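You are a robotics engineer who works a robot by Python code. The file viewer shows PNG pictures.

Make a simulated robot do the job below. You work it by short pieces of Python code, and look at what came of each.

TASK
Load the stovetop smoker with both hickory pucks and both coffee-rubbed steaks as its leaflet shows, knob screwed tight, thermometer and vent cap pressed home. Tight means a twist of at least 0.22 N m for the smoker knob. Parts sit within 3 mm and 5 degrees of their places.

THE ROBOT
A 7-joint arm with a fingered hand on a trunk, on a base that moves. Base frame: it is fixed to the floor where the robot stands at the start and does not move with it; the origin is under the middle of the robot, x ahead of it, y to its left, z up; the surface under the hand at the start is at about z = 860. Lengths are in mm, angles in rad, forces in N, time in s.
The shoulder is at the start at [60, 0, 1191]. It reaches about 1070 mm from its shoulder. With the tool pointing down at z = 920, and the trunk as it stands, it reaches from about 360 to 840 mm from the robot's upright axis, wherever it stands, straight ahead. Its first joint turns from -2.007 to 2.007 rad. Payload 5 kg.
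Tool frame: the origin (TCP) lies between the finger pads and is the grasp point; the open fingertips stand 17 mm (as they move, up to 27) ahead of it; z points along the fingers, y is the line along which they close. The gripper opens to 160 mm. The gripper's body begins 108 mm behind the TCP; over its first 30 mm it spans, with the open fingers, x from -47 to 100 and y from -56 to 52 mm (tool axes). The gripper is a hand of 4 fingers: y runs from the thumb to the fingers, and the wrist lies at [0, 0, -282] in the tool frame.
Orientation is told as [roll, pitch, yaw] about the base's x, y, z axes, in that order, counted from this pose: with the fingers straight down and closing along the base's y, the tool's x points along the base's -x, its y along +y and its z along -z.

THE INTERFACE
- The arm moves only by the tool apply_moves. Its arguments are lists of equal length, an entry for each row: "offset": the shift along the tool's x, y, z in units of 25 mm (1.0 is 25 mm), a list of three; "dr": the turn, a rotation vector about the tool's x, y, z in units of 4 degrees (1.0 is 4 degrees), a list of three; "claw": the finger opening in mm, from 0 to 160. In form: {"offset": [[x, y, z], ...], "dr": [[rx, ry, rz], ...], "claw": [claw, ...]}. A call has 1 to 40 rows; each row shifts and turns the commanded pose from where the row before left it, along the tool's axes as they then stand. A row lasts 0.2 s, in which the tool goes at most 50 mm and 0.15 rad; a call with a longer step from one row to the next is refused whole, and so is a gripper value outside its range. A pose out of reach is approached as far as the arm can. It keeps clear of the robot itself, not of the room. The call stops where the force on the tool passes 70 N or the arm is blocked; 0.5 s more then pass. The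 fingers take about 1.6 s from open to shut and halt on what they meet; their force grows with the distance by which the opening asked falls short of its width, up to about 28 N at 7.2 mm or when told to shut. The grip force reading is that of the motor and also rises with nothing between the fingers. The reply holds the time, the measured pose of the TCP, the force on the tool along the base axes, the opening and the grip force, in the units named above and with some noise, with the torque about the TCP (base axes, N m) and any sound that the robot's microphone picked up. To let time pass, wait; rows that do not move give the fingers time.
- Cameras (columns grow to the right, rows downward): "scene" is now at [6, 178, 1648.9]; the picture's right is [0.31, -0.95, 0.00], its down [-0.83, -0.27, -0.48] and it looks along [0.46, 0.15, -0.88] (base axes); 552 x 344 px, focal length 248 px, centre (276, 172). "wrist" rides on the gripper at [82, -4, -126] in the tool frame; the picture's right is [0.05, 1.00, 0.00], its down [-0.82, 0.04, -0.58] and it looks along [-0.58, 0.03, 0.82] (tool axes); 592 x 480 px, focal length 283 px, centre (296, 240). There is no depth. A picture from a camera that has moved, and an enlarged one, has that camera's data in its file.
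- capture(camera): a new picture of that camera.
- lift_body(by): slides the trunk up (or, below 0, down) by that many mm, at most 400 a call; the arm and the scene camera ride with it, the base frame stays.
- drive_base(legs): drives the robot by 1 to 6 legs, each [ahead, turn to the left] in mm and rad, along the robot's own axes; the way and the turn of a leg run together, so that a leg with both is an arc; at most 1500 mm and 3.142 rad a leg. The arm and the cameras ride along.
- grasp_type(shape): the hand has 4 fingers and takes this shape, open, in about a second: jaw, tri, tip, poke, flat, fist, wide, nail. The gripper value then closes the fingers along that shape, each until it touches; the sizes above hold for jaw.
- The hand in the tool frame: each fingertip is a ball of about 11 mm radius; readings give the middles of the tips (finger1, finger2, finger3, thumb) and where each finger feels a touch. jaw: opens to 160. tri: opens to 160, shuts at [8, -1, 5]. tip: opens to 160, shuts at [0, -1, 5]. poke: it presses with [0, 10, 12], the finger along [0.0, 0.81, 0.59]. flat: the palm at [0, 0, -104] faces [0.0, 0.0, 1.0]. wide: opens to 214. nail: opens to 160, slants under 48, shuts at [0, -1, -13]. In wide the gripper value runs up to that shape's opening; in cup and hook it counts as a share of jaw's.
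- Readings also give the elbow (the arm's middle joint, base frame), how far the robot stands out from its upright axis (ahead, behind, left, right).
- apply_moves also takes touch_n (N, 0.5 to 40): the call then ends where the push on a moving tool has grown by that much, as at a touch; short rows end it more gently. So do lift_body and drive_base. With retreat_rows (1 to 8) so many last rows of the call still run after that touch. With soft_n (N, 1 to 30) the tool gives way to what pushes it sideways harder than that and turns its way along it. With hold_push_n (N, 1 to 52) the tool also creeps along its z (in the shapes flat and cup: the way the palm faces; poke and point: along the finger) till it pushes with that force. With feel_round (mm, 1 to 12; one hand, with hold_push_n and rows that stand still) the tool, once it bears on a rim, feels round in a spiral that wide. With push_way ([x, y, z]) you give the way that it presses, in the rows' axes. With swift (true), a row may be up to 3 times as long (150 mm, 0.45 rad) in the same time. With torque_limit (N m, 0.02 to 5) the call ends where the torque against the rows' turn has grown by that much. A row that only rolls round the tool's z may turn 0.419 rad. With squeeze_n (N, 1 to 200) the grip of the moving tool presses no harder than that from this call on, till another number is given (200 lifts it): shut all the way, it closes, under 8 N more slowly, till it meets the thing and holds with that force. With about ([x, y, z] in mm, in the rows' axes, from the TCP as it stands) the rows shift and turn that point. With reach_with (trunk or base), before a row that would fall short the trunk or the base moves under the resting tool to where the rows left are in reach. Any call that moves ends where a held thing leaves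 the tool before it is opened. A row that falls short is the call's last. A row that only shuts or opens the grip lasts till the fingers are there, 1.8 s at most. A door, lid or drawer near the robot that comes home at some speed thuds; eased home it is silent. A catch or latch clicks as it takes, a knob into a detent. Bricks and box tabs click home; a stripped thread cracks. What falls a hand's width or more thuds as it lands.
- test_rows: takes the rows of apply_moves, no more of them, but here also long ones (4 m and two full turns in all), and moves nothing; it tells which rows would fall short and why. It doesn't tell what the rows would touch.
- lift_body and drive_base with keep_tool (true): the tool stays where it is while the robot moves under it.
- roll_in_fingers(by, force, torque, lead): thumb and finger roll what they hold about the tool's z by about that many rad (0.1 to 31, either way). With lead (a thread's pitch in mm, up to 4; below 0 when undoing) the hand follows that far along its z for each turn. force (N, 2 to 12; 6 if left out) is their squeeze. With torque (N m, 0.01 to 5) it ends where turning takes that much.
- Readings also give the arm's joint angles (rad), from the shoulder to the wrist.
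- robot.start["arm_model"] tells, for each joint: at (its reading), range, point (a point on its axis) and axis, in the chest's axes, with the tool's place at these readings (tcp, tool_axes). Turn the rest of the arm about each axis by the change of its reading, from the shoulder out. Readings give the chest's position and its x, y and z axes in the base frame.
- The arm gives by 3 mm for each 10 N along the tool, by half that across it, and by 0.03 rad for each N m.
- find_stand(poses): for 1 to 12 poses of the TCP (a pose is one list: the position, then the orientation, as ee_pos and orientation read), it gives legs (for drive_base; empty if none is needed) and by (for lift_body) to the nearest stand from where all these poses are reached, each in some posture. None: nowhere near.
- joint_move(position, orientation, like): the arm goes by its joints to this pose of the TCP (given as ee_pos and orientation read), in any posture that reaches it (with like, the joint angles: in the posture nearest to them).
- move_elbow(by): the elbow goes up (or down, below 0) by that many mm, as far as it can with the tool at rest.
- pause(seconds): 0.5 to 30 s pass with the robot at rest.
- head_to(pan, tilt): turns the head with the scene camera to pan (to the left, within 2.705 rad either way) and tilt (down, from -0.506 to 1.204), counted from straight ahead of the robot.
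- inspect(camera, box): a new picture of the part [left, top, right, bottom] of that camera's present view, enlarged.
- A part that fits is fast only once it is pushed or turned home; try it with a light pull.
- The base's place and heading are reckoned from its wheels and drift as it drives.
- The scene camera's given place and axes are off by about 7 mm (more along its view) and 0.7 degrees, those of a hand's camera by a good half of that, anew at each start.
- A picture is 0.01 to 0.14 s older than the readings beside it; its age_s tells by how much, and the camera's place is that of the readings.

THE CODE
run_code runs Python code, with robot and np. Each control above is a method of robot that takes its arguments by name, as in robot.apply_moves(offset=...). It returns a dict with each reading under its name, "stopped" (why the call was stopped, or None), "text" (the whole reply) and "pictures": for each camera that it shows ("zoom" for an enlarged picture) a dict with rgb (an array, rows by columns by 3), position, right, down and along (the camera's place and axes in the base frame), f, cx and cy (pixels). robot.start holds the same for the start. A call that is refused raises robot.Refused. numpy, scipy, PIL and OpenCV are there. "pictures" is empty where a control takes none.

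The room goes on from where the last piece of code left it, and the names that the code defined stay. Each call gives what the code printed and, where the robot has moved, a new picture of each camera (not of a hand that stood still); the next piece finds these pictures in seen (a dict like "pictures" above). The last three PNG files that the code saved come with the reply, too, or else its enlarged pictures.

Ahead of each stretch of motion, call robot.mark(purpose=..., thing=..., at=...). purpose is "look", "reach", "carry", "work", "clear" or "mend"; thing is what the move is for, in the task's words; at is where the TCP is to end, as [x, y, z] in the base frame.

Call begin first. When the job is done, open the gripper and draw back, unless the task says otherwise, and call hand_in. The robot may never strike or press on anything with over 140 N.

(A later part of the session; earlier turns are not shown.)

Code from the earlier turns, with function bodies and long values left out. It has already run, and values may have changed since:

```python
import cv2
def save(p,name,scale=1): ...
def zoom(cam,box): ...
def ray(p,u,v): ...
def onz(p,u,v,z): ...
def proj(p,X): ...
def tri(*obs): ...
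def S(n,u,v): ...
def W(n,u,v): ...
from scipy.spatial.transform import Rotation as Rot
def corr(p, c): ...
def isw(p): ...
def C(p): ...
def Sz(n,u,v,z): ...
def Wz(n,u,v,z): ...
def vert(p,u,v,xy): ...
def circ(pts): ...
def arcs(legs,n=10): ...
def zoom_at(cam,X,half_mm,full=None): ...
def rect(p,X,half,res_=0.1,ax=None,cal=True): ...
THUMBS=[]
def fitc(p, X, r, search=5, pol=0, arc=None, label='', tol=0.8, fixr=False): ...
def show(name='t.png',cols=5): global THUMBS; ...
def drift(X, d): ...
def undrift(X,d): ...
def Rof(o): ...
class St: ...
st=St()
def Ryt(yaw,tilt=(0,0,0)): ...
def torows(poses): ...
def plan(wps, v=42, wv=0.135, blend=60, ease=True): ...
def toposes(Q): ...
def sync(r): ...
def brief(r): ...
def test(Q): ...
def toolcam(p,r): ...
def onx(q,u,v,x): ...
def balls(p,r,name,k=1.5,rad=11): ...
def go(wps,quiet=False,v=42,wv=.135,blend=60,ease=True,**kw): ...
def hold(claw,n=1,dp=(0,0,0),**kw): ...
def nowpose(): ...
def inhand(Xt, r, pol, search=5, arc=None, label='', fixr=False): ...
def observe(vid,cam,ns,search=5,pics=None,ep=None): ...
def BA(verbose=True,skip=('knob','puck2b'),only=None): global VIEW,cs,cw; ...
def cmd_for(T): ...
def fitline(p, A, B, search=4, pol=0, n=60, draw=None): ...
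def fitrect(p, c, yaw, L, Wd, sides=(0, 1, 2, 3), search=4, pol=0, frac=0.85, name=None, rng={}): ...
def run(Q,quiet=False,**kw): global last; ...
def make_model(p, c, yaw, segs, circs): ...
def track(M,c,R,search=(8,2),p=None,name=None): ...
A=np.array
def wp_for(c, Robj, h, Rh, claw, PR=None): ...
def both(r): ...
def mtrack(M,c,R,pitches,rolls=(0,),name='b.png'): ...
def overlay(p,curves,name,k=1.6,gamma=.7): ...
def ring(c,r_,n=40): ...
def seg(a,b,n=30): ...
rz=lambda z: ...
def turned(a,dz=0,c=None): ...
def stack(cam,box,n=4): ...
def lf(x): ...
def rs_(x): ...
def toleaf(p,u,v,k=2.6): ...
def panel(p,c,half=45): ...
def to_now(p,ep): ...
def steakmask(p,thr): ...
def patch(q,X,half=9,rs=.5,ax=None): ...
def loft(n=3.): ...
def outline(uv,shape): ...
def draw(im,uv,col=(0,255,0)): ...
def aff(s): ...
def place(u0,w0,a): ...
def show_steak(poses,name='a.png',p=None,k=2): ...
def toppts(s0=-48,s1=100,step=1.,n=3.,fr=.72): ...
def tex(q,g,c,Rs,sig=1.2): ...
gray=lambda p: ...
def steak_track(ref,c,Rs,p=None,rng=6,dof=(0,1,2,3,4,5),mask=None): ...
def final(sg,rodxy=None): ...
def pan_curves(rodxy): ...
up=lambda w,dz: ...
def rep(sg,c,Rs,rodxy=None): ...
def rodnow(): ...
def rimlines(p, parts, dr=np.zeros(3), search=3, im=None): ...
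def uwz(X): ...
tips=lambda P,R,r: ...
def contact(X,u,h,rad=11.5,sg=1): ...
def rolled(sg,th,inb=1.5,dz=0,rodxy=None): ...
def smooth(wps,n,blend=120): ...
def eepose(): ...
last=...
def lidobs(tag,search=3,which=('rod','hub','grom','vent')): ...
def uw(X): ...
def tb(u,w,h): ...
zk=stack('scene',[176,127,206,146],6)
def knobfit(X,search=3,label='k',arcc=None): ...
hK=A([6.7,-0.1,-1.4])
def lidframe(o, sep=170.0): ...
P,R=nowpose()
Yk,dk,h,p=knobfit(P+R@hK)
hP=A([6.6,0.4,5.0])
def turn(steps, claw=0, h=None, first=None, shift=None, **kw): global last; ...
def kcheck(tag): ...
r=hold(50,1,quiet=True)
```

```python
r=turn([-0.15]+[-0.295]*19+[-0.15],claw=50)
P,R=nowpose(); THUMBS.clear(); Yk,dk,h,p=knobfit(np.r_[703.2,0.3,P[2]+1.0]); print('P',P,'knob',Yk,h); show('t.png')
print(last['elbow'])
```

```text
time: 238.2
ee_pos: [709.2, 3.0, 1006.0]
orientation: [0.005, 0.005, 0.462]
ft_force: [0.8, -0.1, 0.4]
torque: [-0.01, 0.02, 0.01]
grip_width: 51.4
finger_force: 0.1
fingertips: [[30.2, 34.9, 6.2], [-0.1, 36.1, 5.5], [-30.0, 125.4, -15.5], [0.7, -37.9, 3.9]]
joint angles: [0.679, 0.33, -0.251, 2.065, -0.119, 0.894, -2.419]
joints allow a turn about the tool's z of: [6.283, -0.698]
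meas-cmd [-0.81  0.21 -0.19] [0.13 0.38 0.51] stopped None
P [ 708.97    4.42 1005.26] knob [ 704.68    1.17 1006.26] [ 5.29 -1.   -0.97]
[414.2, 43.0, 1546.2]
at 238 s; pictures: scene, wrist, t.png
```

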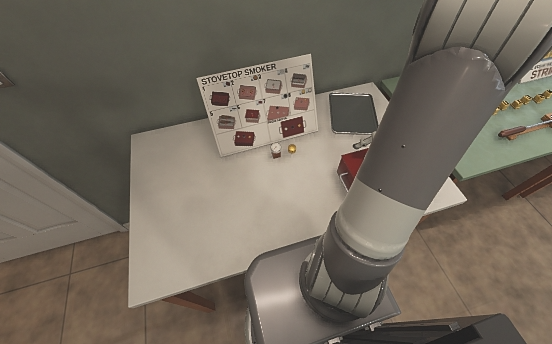

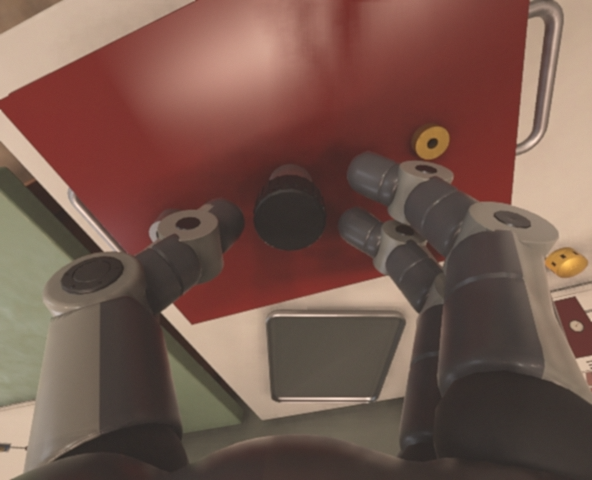

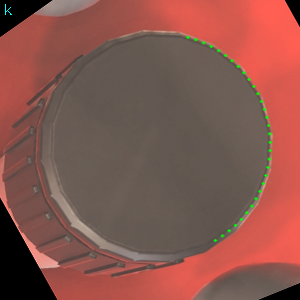

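```python
d=st.R@A([-0.9,-1.2,0])
Q=np.array([np.r_[st.p+d,st.yaw,46,0,0,0]]+[np.r_[st.p+d,st.yaw,0,0,0,0]]*4)
r=run(Q,squeeze_n=16)
if 'touch' in r and np.hypot(*r['ft_force'][:2])<6:
    r=turn([0.12,0.2]+[0.22]*24+[0.15],hold_push_n=3,torque_limit=0.22)
    kcheck('g')
```

```text
time: 240.5
ee_pos: [711.0, 3.6, 1004.8]
orientation: [0.004, 0.003, 0.455]
ft_force: [0.1, 0.6, 0.3]
mean force: [-0.09, 0.2, 0.29]
torque: [0.01, 0.03, -0.03]
grip_width: 24.3
finger_force: 11.3
fingertips: [[29.5, 13.3, 6.1], [-0.3, 26.3, 6.2], [-30.1, 124.3, -14.0], [0.3, -28.0, 4.4]]
touch: [[23.1, 9.3, 6.2], [3.4, 16.2, 5.7], -, [2.8, -16.4, 3.9]]
joint angles: [0.679, 0.333, -0.251, 2.059, -0.119, 0.895, -2.416]
joints allow a turn about the tool's z of: [6.283, -0.698]
meas-cmd [-0.35  1.49 -1.39] [0.13 0.25 0.11] stopped None
time: 246.3
ee_pos: [708.2, 7.3, 1001.6]
orientation: [0.002, 0.001, 0.983]
ft_force: [0.6, 1.5, 2.2]
torque: [-0.02, 0.06, 0.02]
grip_width: 25.0
finger_force: 16.2
fingertips: [[29.9, 12.9, 4.8], [0.2, 24.8, 5.3], [-30.3, 93.4, 4.1], [-0.2, -25.8, 2.6]]
touch: [[23.9, 8.4, 5.6], [1.3, 16.5, 4.6], -, [2.4, -16.7, 3.1]]
joint angles: [-0.18, 1.025, -1.489, 2.07, 0.674, 1.494, 2.351]
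joints allow a turn about the tool's z of: [1.571, -6.283]
meas-cmd [-1.01  2.44  0.66] [ 0.02  0.13 -0.19] stopped None
P [ 708.4     7.66 1000.82] knob [ 704.33    3.09 1002.21] [ 6.06  0.86 -1.4 ]
grom [636.9   59.47 968.7 ] [-3.25  3.24  0.  ] 17.4
vent [768.05 -54.47 976.6 ] [0.23 1.25 0.  ] 23.98
hub [701.65   1.09 975.94] knob-hub [ 2.68  2.   26.27] lid yaw -40.984949104942764
at 246 s; pictures: scene, wrist, t.png
```

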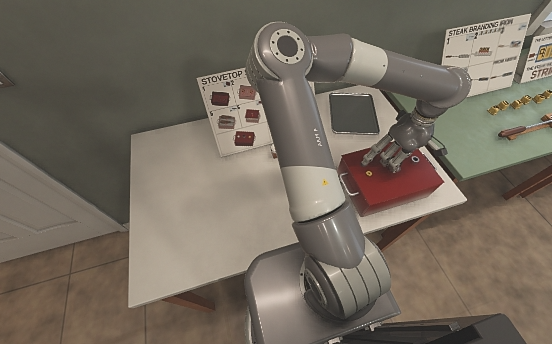

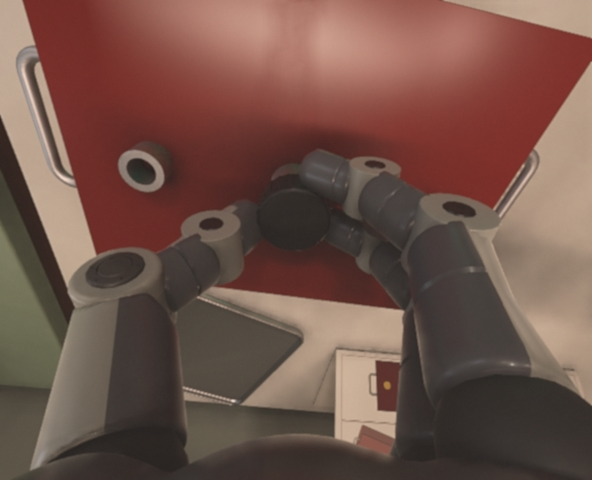

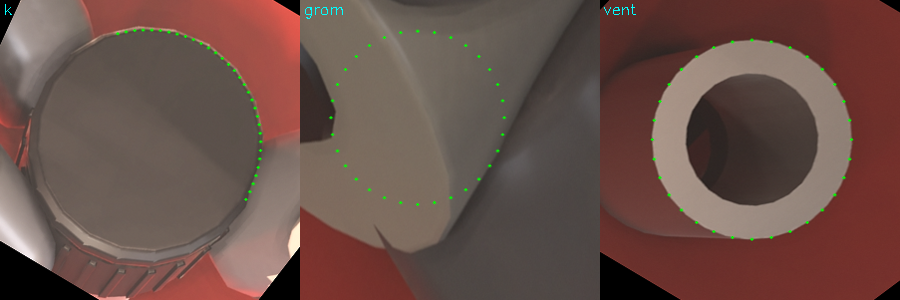

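```python
z=stack('scene',[370,145,420,176],6); z['rgb']=np.clip(z['rgb']*1.7,0,255).astype(np.uint8); save(z,'z.png',2)
zr=stack('wrist',[230,140,370,254],3); zr['rgb']=np.clip(zr['rgb']*1.6,0,255).astype(np.uint8); save(zr,'zw.png',2)
```

```text
at 246 s; pictures: z.png, zw.png
```

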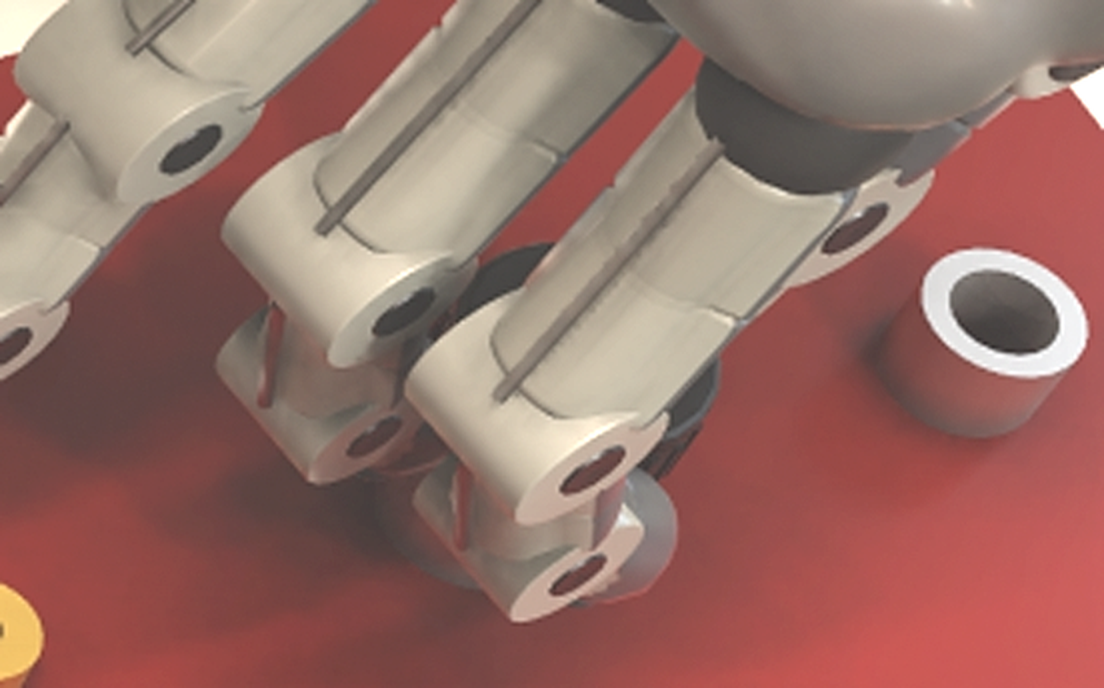

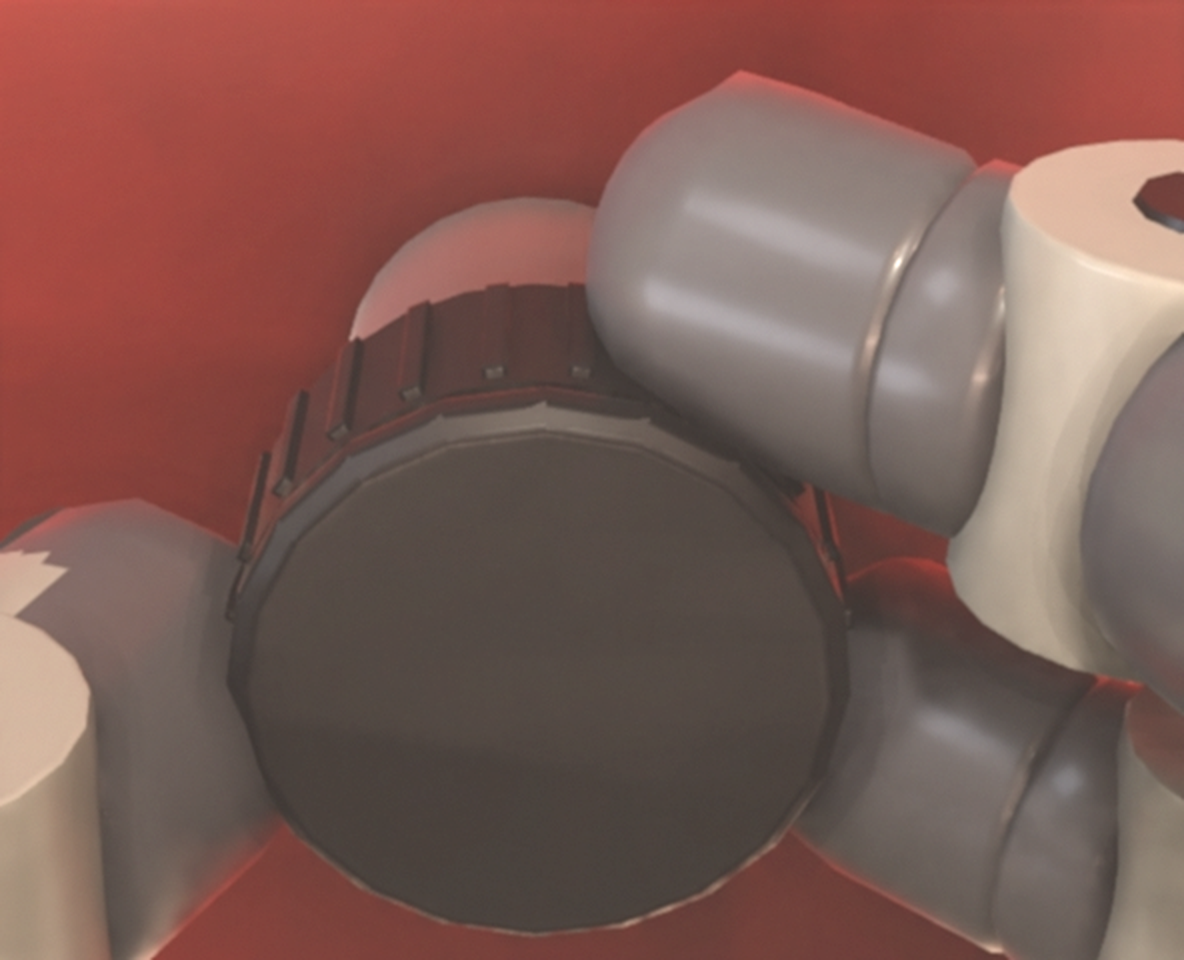

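```python
def knobtrue():
    P,R=nowpose(); X=P+R@A([7.5,0.4,-4]); a=np.arctan2(-R[1,0],-R[0,0])
    ps_=[zoom_at('wrist',X,27) for i in range(4)]; p=dict(ps_[0]); p['rgb']=np.clip(np.mean([q['rgb'] for q in ps_],0)*1.8,0,255).round().astype(np.uint8)
    Y,d,o=fitc(p,X,17.8,4,1,arc=(a,1.5),label='k',tol=1.0); cam=C(p)['position']; Y2=cam+(Y-cam)*35.3/d
    print('d',round(d,2),'knob',Y2,'in hand',R.T@(Y2-P),'P',P); return Y2,R.T@(Y2-P)
THUMBS.clear(); knobtrue(); show('t.png')
```

```text
d 36.24 knob [ 702.35   -0.09 1007.94] in hand [ 9.79  0.76 -7.13] P [ 708.4     7.66 1000.82]
at 246 s; pictures: t.png
```

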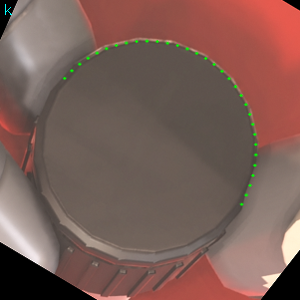

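```python
r=hold(50,1,quiet=True); print(r['grip_width'])
hP=A([6.6,0.4,5.0])
r=turn([-0.15]+[-0.295]*19+[-0.15],claw=50,first=A([0,0,-0.02]),shift=[0,0,3.0])
THUMBS.clear(); K,h=knobtrue(); 
o=lidobs('h',which=('grom','vent')); print(lidframe(o)); show('t.png')
```

```text
49.6
time: 252.7
ee_pos: [709.9, 4.5, 1004.3]
orientation: [0.004, -0.002, 0.632]
ft_force: [0.5, 0.3, 0.4]
torque: [0.01, -0.04, -0.04]
grip_width: 49.5
finger_force: 0.1
fingertips: [[29.5, 35.8, 6.6], [-0.1, 35.7, 7.2], [-29.4, 125.0, -15.4], [-0.2, -38.1, 5.1]]
joint angles: [0.778, 0.326, -0.14, 2.065, -0.161, 0.88, -2.548]
joints allow a turn about the tool's z of: [6.283, -0.524]
meas-cmd [-0.98  1.48  0.36] [0.25 0.04 1.37] stopped None
d 35.84 knob [ 702.54   -1.64 1009.12] in hand [ 9.94  0.2  -5.82] P [ 710.68    4.09 1003.32]
grom [640.04  55.7  968.7 ] [-0.11 -0.54  0.  ] 18.09
vent [769.61 -56.26 976.6 ] [ 1.79 -0.54  0.  ] 24.14
(array([704.39,  -0.62, 973.78]), array([640.07,  54.95, 969.86]), array([768.7 , -56.19, 977.7 ]))
at 253 s; pictures: scene, wrist, t.png
```

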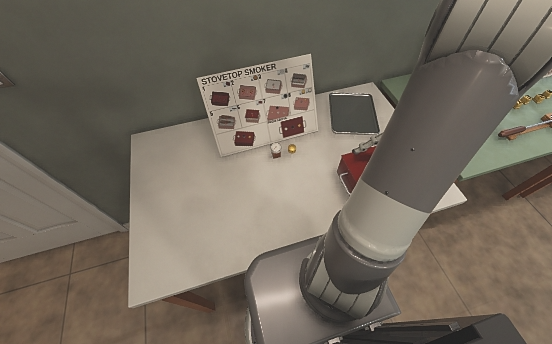

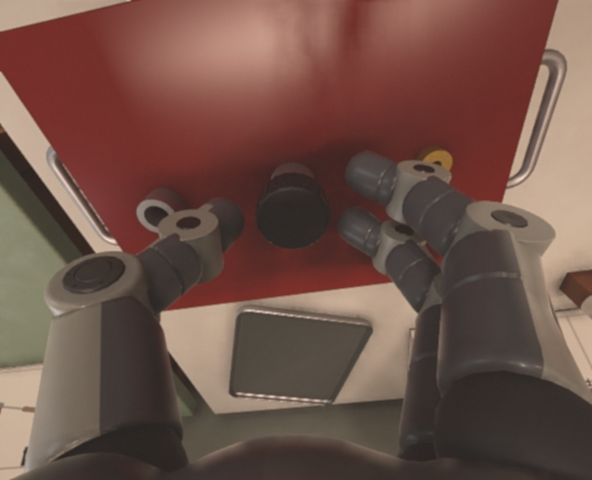

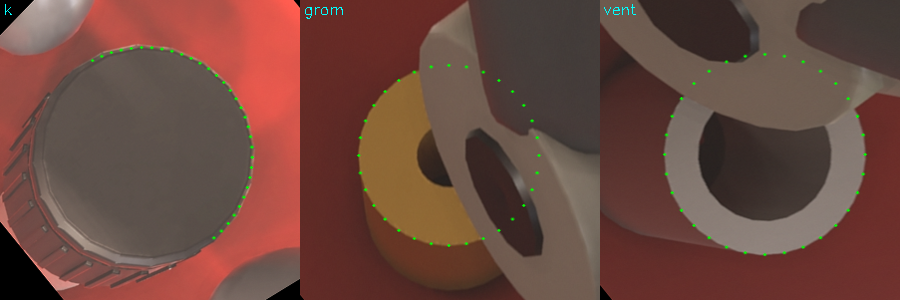

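```python
st.yaw+=0.02; st.R=Ryt(st.yaw)
hP=A([8.0,0.3,5.0])
r=hold(0,4,squeeze_n=16)
if 'touch' in r and np.hypot(*r['ft_force'][:2])<6:
    r=turn([0.1,0.16]+[0.2]*28+[0.12],hold_push_n=2,torque_limit=0.22)
    THUMBS.clear(); K,h=knobtrue()
```

```text
time: 254.6
ee_pos: [710.5, 4.5, 1003.7]
orientation: [0.003, -0.001, 0.629]
ft_force: [1.0, 0.3, 0.3]
mean force: [0.2, 0.04, 0.35]
torque: [0.0, 0.02, -0.01]
grip_width: 25.5
finger_force: 11.4
fingertips: [[30.1, 16.7, 6.0], [0.6, 26.0, 5.3], [-30.4, 121.7, -12.4], [0.4, -26.6, 4.0]]
touch: [[23.6, 9.3, 5.8], [3.9, 18.1, 6.0], -, [1.4, -16.6, 3.7]]
joint angles: [0.777, 0.328, -0.141, 2.065, -0.161, 0.881, -2.545]
joints allow a turn about the tool's z of: [6.283, -0.524]
meas-cmd [-0.38  1.48 -0.24] [0.17 0.05 0.05] stopped None
time: 261.2
ee_pos: [710.0, 6.5, 1001.3]
orientation: [0.0, 0.001, 0.928]
ft_force: [0.9, -0.5, 3.5]
torque: [0.03, 0.05, 0.03]
grip_width: 24.0
finger_force: 16.2
fingertips: [[29.9, 14.1, 5.2], [0.4, 25.0, 6.1], [-29.5, 94.7, 3.9], [0.5, -25.5, 4.1]]
touch: [[25.4, 8.5, 4.8], [4.2, 18.7, 6.1], -, [2.4, -16.5, 4.2]]
joint angles: [-0.173, 0.96, -1.445, 2.07, 0.656, 1.417, 2.468]
joints allow a turn about the tool's z of: [1.571, -6.283]
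meas-cmd [0.75 1.7  1.05] [-0.05  0.03 -0.19] stopped None
d 36.44 knob [ 702.5    -1.98 1007.83] in hand [11.    0.72 -7.79] P [ 709.67    6.35 1000.  ]
at 261 s; pictures: scene, wrist, 1059_zoom.png, 1061_zoom.png, 1063_zoom.png
```

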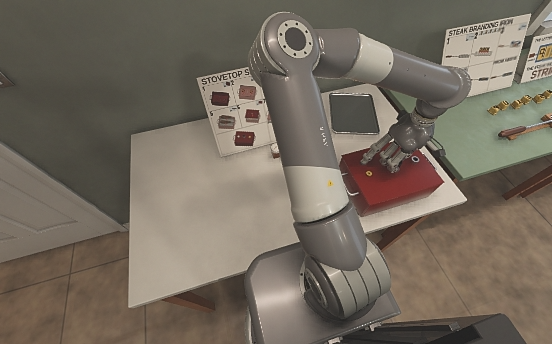

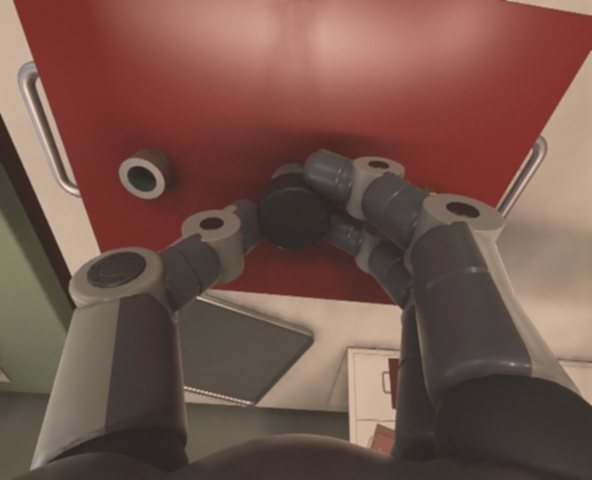

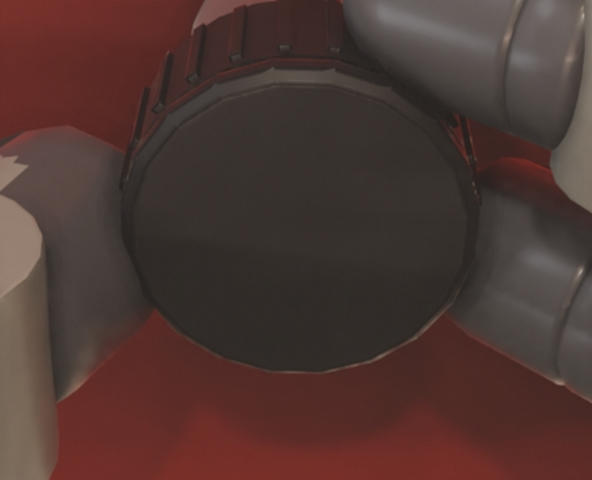

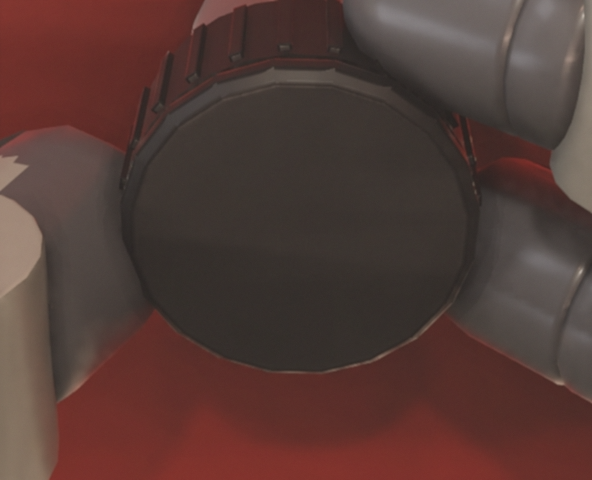

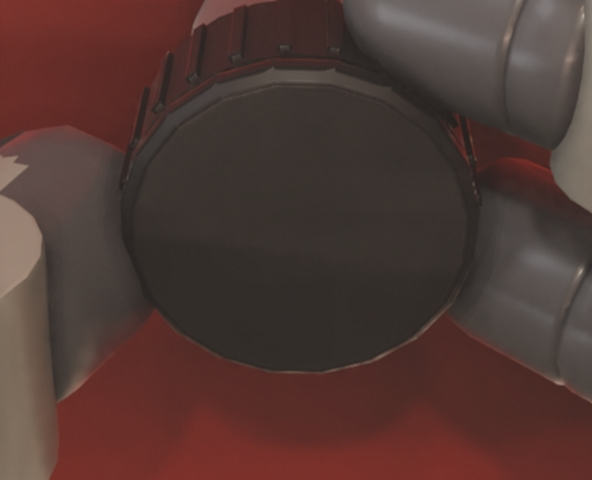

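```python
z_prev=z
z=stack('scene',[370,145,420,176],6); z['rgb']=np.clip(z['rgb']*1.7,0,255).astype(np.uint8); save(z,'z.png',2)
from PIL import Image
a=z_prev['rgb'][100:270,200:552]; b=z['rgb'][100:270,200:552]
im=np.vstack([a,b]); im=cv2.resize(im,None,fx=3,fy=3,interpolation=cv2.INTER_CUBIC); Image.fromarray(im).save('cmp.png')
zr2=stack('wrist',[230,140,370,254],3); zr2['rgb']=np.clip(zr2['rgb']*1.6,0,255).astype(np.uint8); save(zr2,'zw.png',2)
```

```text
at 261 s; pictures: z.png, cmp.png, zw.png
```

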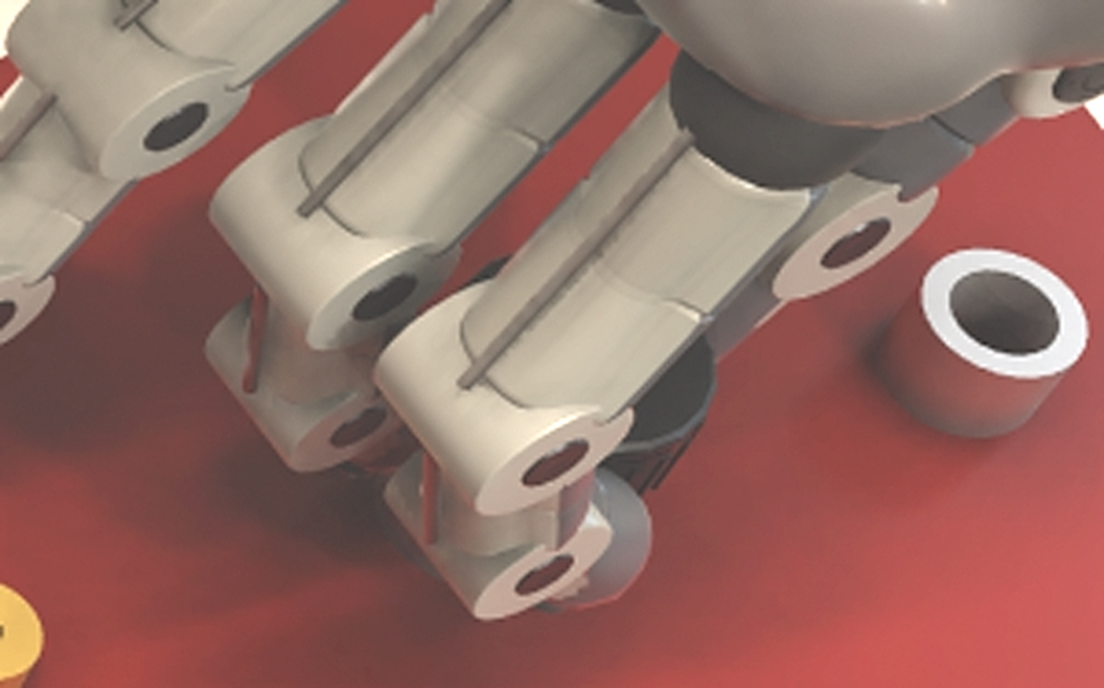

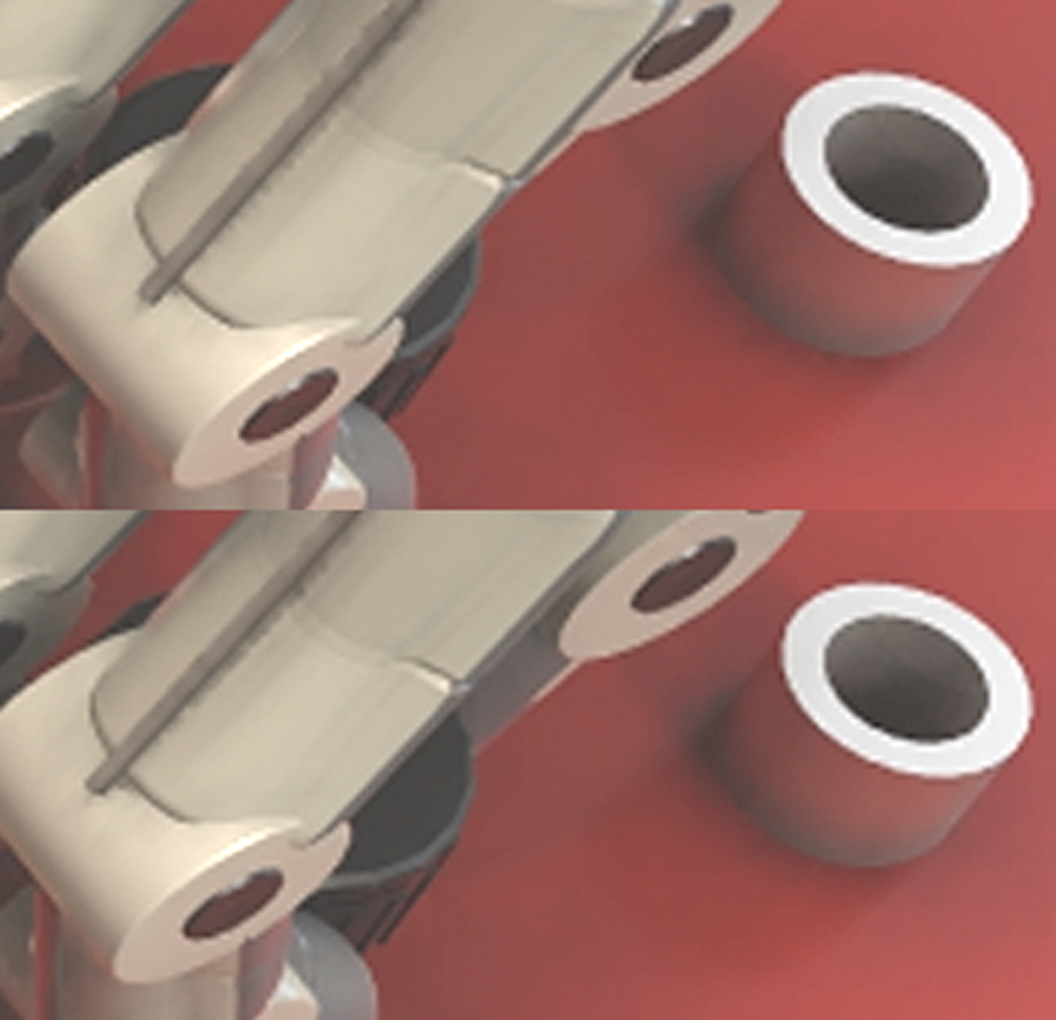

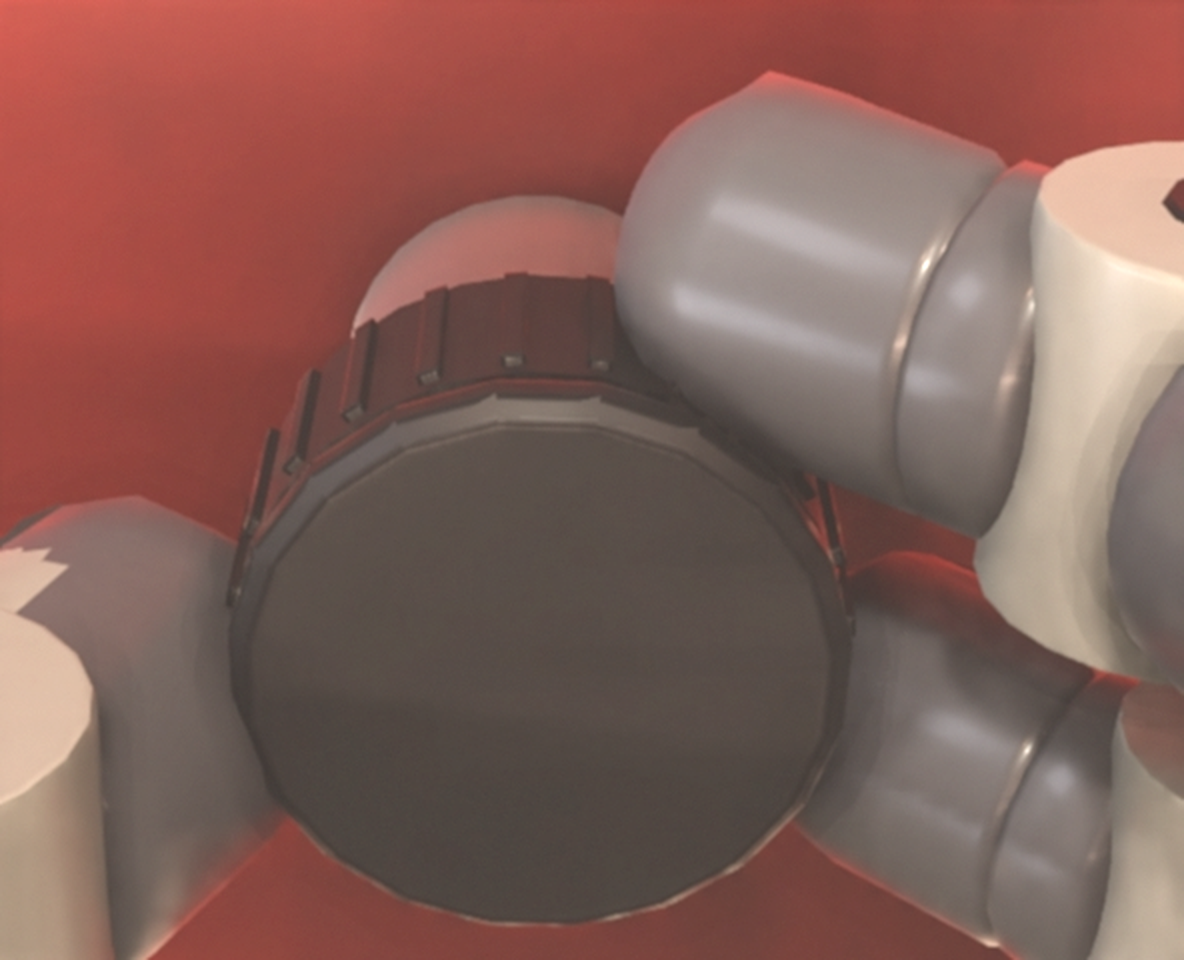

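```python
def regrip(back=5.95,dz=2.0,sq=16):
    r=hold(50,1,quiet=True)
    n=int(np.ceil((back-0.3)/0.245)); s=(back-0.3)/n
    r=turn([-0.15]+[-s]*n+[-0.15],claw=50,first=A([0,0,0.]),shift=[0,0,dz])
    return hold(0,4,squeeze_n=sq)
r=regrip()
if 'touch' in r and np.hypot(*r['ft_force'][:2])<6:
    r=turn([0.1,0.16]+[0.2]*28+[0.12],hold_push_n=2,torque_limit=0.22)
z_prev=z
z=stack('scene',[370,145,420,176],6); z['rgb']=np.clip(z['rgb']*1.7,0,255).astype(np.uint8)
a=z_prev['rgb'][100:270,200:552]; b=z['rgb'][100:270,200:552]
im=np.vstack([a,b]); im=cv2.resize(im,None,fx=3,fy=3,interpolation=cv2.INTER_CUBIC); Image.fromarray(im).save('cmp.png')
```

```text
time: 268.6
ee_pos: [710.3, 3.0, 1002.4]
orientation: [0.004, 0.002, 0.598]
ft_force: [0.5, 0.3, 0.5]
torque: [-0.01, -0.03, -0.01]
grip_width: 50.2
finger_force: 0.1
fingertips: [[29.9, 35.9, 7.3], [0.4, 35.1, 6.0], [-30.5, 125.7, -15.3], [0.0, -37.9, 3.7]]
joint angles: [0.812, 0.328, -0.101, 2.065, -0.182, 0.88, -2.494]
joints allow a turn about the tool's z of: [6.283, -1.047]
meas-cmd [-0.72  0.18  0.15] [ 0.12  0.22 -0.01] stopped None
time: 270.7
ee_pos: [709.8, 4.4, 1002.3]
orientation: [0.003, 0.003, 0.596]
ft_force: [-2.2, 0.9, -0.7]
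mean force: [-0.37, 0.26, 0.25]
torque: [0.04, 0.03, -0.04]
grip_width: 23.8
finger_force: 11.2
fingertips: [[30.0, 12.0, 7.1], [-0.2, 24.5, 6.1], [-30.2, 120.3, -11.8], [0.0, -26.3, 3.4]]
touch: [[22.7, 7.2, 8.1], [1.0, 17.0, 6.1], -, [4.5, -16.9, 4.1]]
joint angles: [0.812, 0.328, -0.101, 2.065, -0.182, 0.878, -2.492]
joints allow a turn about the tool's z of: [6.283, -1.047]
meas-cmd [-1.22  1.58  0.05] [ 0.05  0.24 -0.12] stopped None
time: 277.4
ee_pos: [707.8, 4.6, 999.8]
orientation: [0.0, 0.002, 0.895]
ft_force: [1.1, -0.7, 3.3]
torque: [0.0, 0.01, 0.09]
grip_width: 24.1
finger_force: 16.1
fingertips: [[29.9, 10.8, 6.0], [-0.2, 24.5, 6.1], [-30.2, 105.8, 0.7], [0.0, -26.3, 3.4]]
touch: [[23.3, 7.2, 6.1], [1.0, 16.3, 6.4], -, [3.9, -18.1, 2.5]]
joint angles: [-0.166, 0.923, -1.417, 2.073, 0.642, 1.372, 2.538]
joints allow a turn about the tool's z of: [1.571, -6.283]
meas-cmd [-1.64 -0.05  0.99] [-0.09  0.07 -0.36] stopped None
at 277 s; pictures: scene, wrist, cmp.png
```

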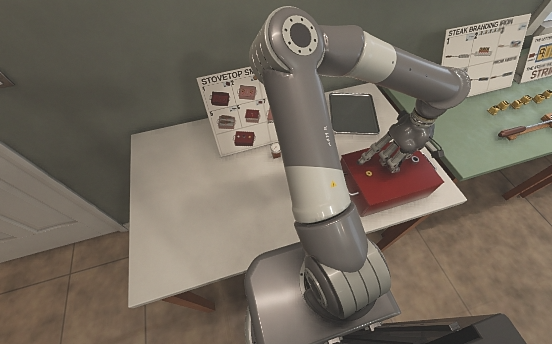

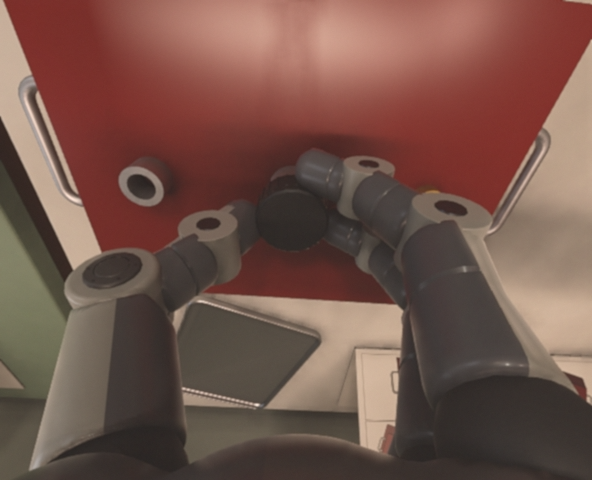

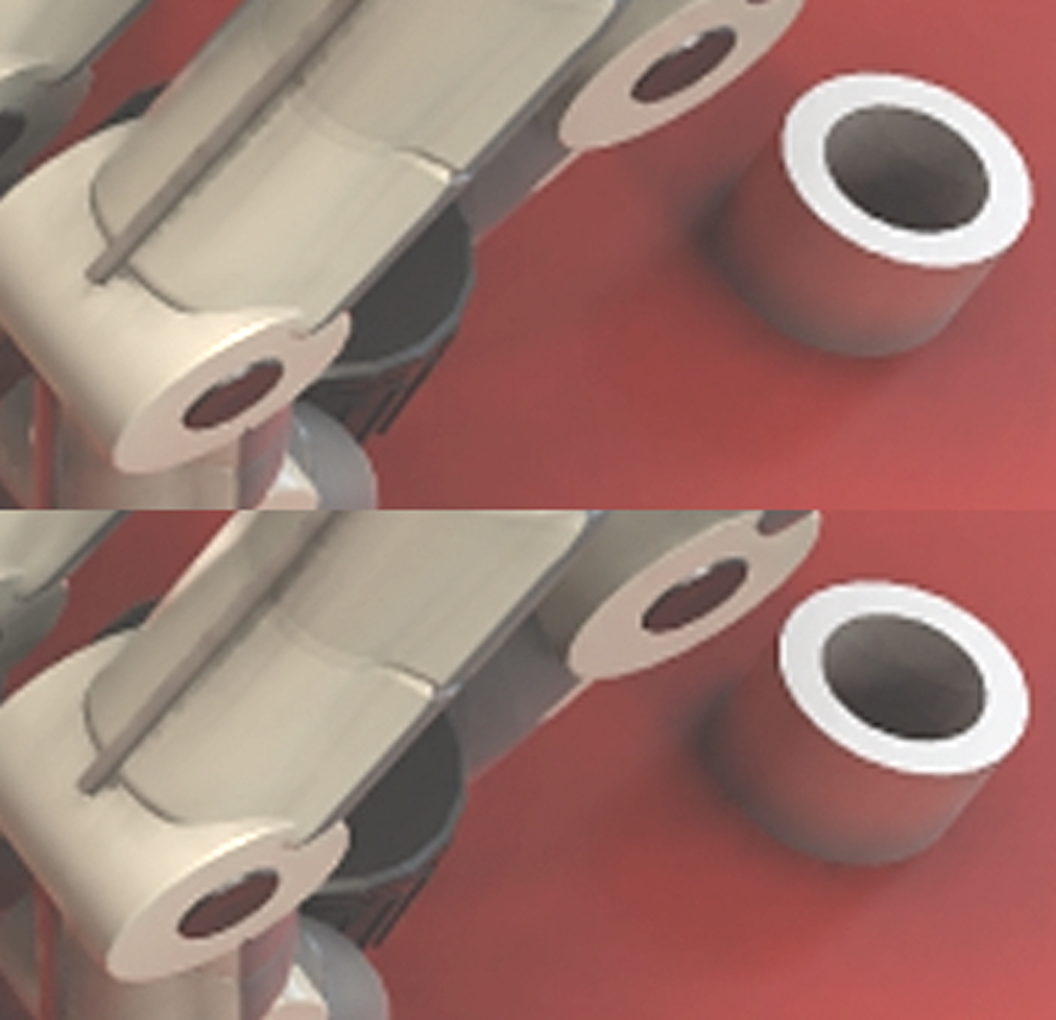

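```python
r=turn([0.05]+[0.08]*11,hold_push_n=2,torque_limit=0.2)
print(r['elbow'])
```

```text
time: 280.3
ee_pos: [711.5, -0.9, 999.8]
orientation: [-0.001, 0.003, -0.033]
ft_force: [-1.2, 0.8, 3.6]
torque: [0.02, 0.09, 0.03]
grip_width: 23.8
finger_force: 15.9
fingertips: [[30.9, 11.2, 7.2], [-0.2, 24.5, 6.1], [-30.2, 105.8, 0.7], [0.0, -26.3, 3.4]]
touch: [[21.5, 7.4, 7.1], [1.2, 17.1, 5.7], -, [3.4, -18.1, 2.8]]
joint angles: [-0.152, 1.396, -1.696, 2.063, 0.719, 1.951, 3.032]
joints allow a turn about the tool's z of: [0.524, -6.283]
meas-cmd [-0.72  1.07  1.08] [-0.05  0.17 -0.25] stopped None
[490.2, 327.8, 1263.5]
at 280 s; pictures: scene, wrist
```

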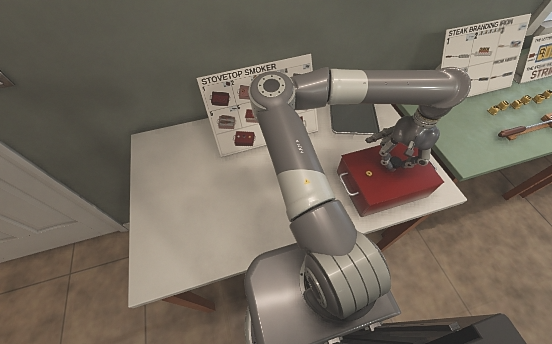

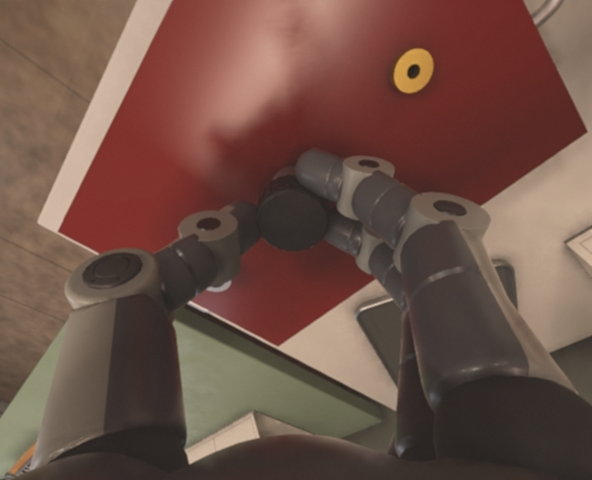

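```python
z=stack('scene',[370,145,420,176],8); z['rgb']=np.clip(z['rgb']*1.9,0,255).astype(np.uint8); save(z,'z.png',2)
```

```text
at 280 s; pictures: z.png
```

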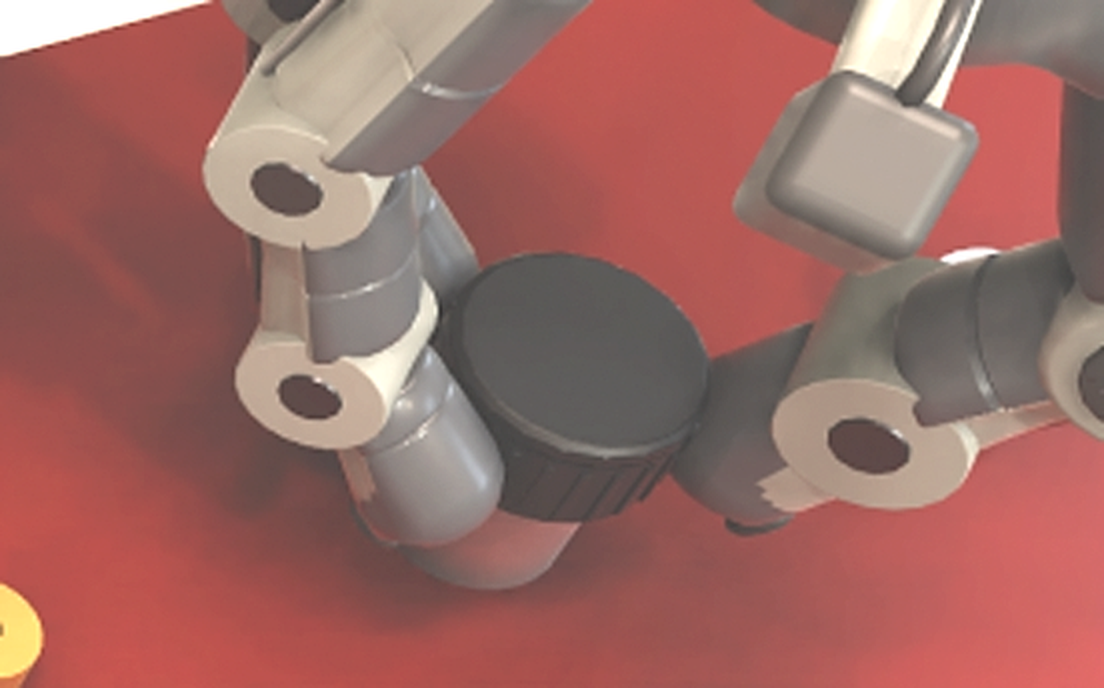

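```python
q=C(z); THUMBS.clear()
cam=q['position']; a=np.arctan2(cam[1]-0,cam[0]-704)
Yb,db,ob=fitc(z,A([704.3,0.6,960.3]),14,3,0,arc=(a+0.15,1.1),label='hub foot',fixr=True); print('hub foot',Yb,db)
Yt,dt,ot=fitc(z,A([703.5,0.3,1004.]),17.7,4,1,arc=(a+np.pi,1.3),label='top',fixr=False); print('top',Yt,dt)
Yk2,d2,o2=fitc(z,A([703.5,0.3,984.]),18.2,5,1,arc=(a+0.45,.55),label='skirt',fixr=True); print('skirt',Yk2,d2)
ax=Yb[:2]+[-0.6,-0.3]
def zon(Y):
    d=Y-cam; t=((ax-cam[:2])@d[:2])/(d[:2]@d[:2]); X=cam+t*d; return X,X[:2]-ax
print(zon(Yt),zon(Yk2))
# same knob on the table, earlier close-up
cam2=C(zk)['position']; a2=np.arctan2(cam2[1]-741,cam2[0]-499)
Y1,d1,_=fitc(zk,A([499.7,742,883.3]),17.9,3,1,arc=(a2+np.pi,1.3),label='tab top'); Y2,d2,_=fitc(zk,A([499.7,742,865]),18.2,5,1,arc=(a2,.9),label='tab skirt',fixr=True)
d=Y2-cam2; t=((Y1[:2]-cam2[:2])@d[:2])/(d[:2]@d[:2]); print(Y1,d1,cam2+t*d)
show('t.png')
```

```text
hub foot [704.85   0.56 960.3 ] 28.00063923255539
top [ 704.09    0.3  1004.  ] 34.78490861405126
skirt [705.83  -0.11 984.  ] 36.40001638227739
(array([ 704.25,    0.28, 1003.83]), array([0.  , 0.01])) (array([704.23,   0.1 , 985.82]), array([-0.02, -0.16]))
[499.71 742.28 883.3 ] 36.23326946387447 [499.41 742.45 861.78]
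at 280 s; pictures: t.png
```

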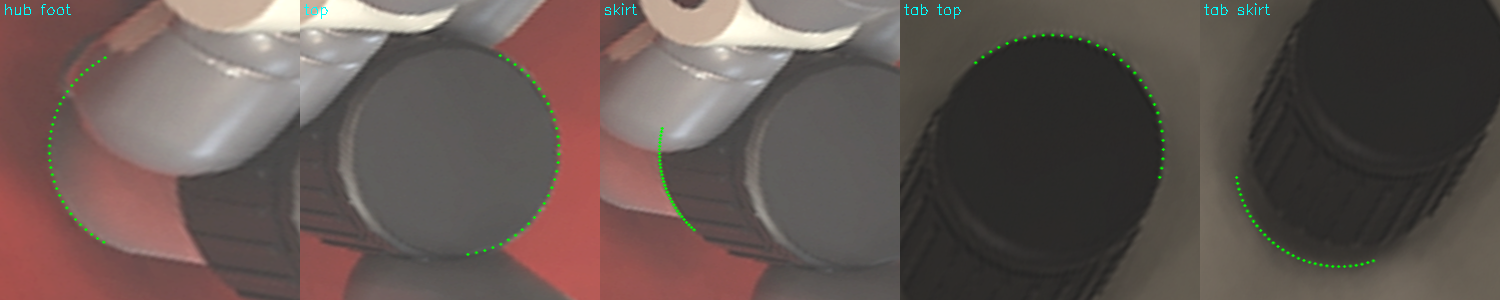

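```python
r=regrip(back=6.4,dz=2.0)
if 'touch' in r and np.hypot(*r['ft_force'][:2])<6:
    r=turn([0.08,0.12]+[0.16]*35+[0.1],hold_push_n=2,torque_limit=0.22)
```

```text
time: 287.8
ee_pos: [712.3, -0.6, 1000.8]
orientation: [0.002, 0.002, 0.09]
ft_force: [-0.3, -0.3, -0.2]
torque: [0.0, -0.01, 0.02]
grip_width: 49.7
finger_force: 0.0
fingertips: [[29.9, 36.4, 6.7], [-0.1, 36.0, 5.8], [-29.7, 124.0, -14.6], [0.2, -36.8, 3.9]]
joint angles: [0.55, 0.36, -0.415, 2.058, -0.028, 0.894, -2.138]
joints allow a turn about the tool's z of: [6.283, -1.047]
meas-cmd [0.07 0.43 0.08] [0.1  0.12 0.11] stopped None
time: 289.9
ee_pos: [710.7, -0.6, 1000.4]
orientation: [0.002, 0.002, 0.088]
ft_force: [0.3, -0.1, 0.1]
mean force: [0.14, -0.03, 0.27]
torque: [-0.04, 0.02, -0.01]
grip_width: 24.8
finger_force: 11.1
fingertips: [[29.9, 15.8, 6.2], [0.1, 27.0, 6.2], [-29.1, 118.0, -9.8], [0.4, -25.0, 2.4]]
touch: [[22.8, 10.3, 5.3], [1.7, 18.1, 5.9], -, [4.0, -16.5, 2.8]]
joint angles: [0.548, 0.36, -0.415, 2.059, -0.028, 0.894, -2.135]
joints allow a turn about the tool's z of: [6.283, -1.047]
meas-cmd [-1.53  0.43 -0.32] [ 0.1   0.12 -0.01] stopped None
time: 292.9
ee_pos: [702.6, -8.0, 1000.0]
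orientation: [-0.003, 0.005, -1.532]
ft_force: [0.0, -0.4, 0.5]
torque: [-0.01, -0.04, 0.04]
grip_width: 24.1
finger_force: 16.0
fingertips: [[30.1, 13.8, 4.6], [0.1, 27.0, 6.2], [-29.8, 93.5, 4.4], [0.4, -25.0, 2.4]]
touch: [[24.8, 9.8, 5.2], [2.2, 17.9, 5.7], -, [3.9, -16.3, 2.3]]
joint angles: [0.271, 0.414, -0.764, 2.087, 0.166, 0.923, -0.721]
joints allow a turn about the tool's z of: [5.411, -2.618]
stopped in row 12: the torque grew by the amount asked; the commanded pose is now the measured one
meas-cmd [-1.65  1.44  0.15] [0.28 0.18 0.  ] stopped stopped in row 12: the torque grew by the amount asked; the commanded pose is now the measured one
at 293 s; pictures: scene, wrist
```

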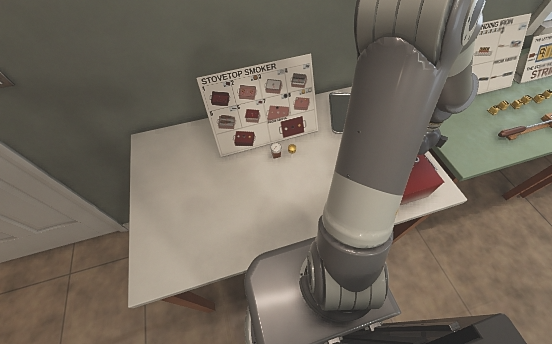

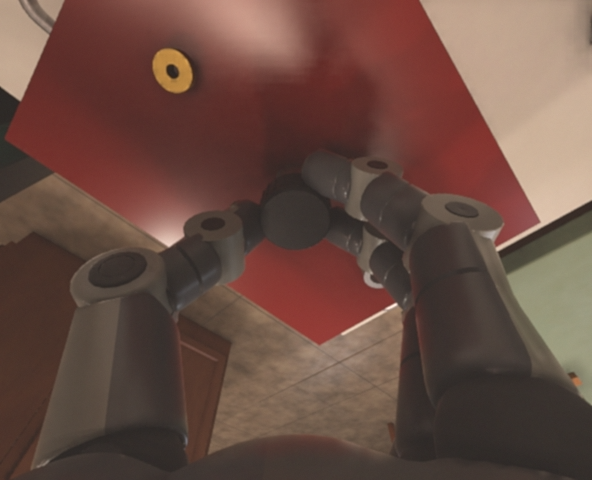

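```python
sync(r); st.tilt=st.tilt.copy(); tilt_k=st.tilt.copy()
def snug(n,s,lim):
    global last
    dr=[[0,0,float(np.degrees(s)/4)]]*n+[[0,0,0]]*2
    r=robot.apply_moves(offset=[[0,0,0]]*len(dr),dr=dr,claw=[0]*len(dr),about=list(map(float,hP)),torque_limit=lim); last=r
    if r['stopped']: sync(r)
    else:
        piv=st.p+st.R@hP; st.R=st.R@Rot.from_rotvec([0,0,n*s]).as_matrix(); st.p=piv-st.R@hP; st.yaw-=n*s; st.tilt=Rot.from_matrix(Rof([0,0,st.yaw]).T@st.R).as_rotvec()
    brief(r); return r
r=snug(6,0.02,0.30)
```

```text
time: 295.5
ee_pos: [701.9, -7.6, 999.6]
orientation: [0.002, 0.005, -1.623]
ft_force: [-1.0, -0.1, 0.1]
torque: [0.03, -0.03, 0.29]
grip_width: 24.0
finger_force: 15.7
fingertips: [[29.6, 13.9, 5.1], [0.1, 27.0, 6.2], [-29.8, 93.5, 4.4], [0.0, -24.1, 3.4]]
touch: [[23.6, 9.5, 5.2], [1.4, 18.2, 6.3], -, [4.1, -16.5, 2.6]]
joint angles: [0.25, 0.417, -0.787, 2.093, 0.178, 0.92, -0.639]
joints allow a turn about the tool's z of: [5.236, -2.793]
stopped in row 6: the torque grew by the amount asked; the commanded pose is now the measured one
meas-cmd [0. 0. 0.] [0. 0. 0.] stopped stopped in row 6: the torque grew by the amount asked; the commanded pose is now the measured one
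at 296 s; pictures: scene, wrist
```

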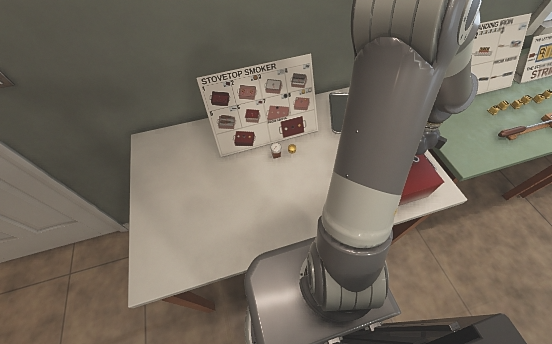

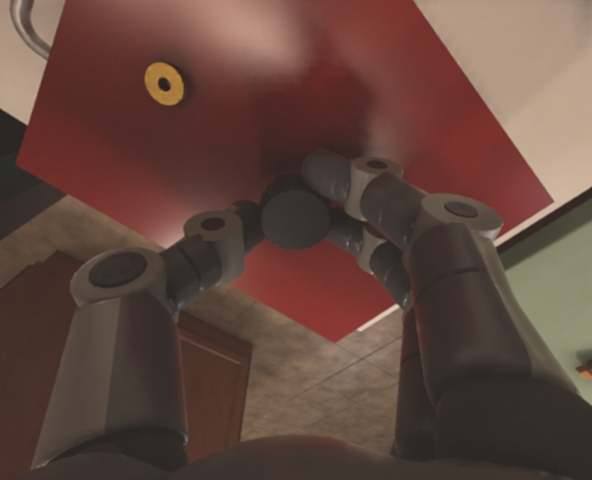

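```python
ts=[]
for i in range(3):
    r=robot.pause(seconds=0.5); last=r; ts.append(r['torque'][2])
print(ts, r['ft_force'], r['orientation'], r.get('sound'))
zt=stack('scene',[264,139,304,164],8); save(zt,'zt.png',2)
zl=stack('scene',[276,112,310,140],8); save(zl,'zl.png',2)
zl2=stack('scene',[228,126,262,150],8); save(zl2,'zl2.png',2)
```

```text
[0.32, 0.28, 0.29] [0.5, -0.4, -1.4] [0.002, 0.005, -1.625] None
at 297 s; pictures: scene, wrist, zt.png, zl.png, zl2.png
```

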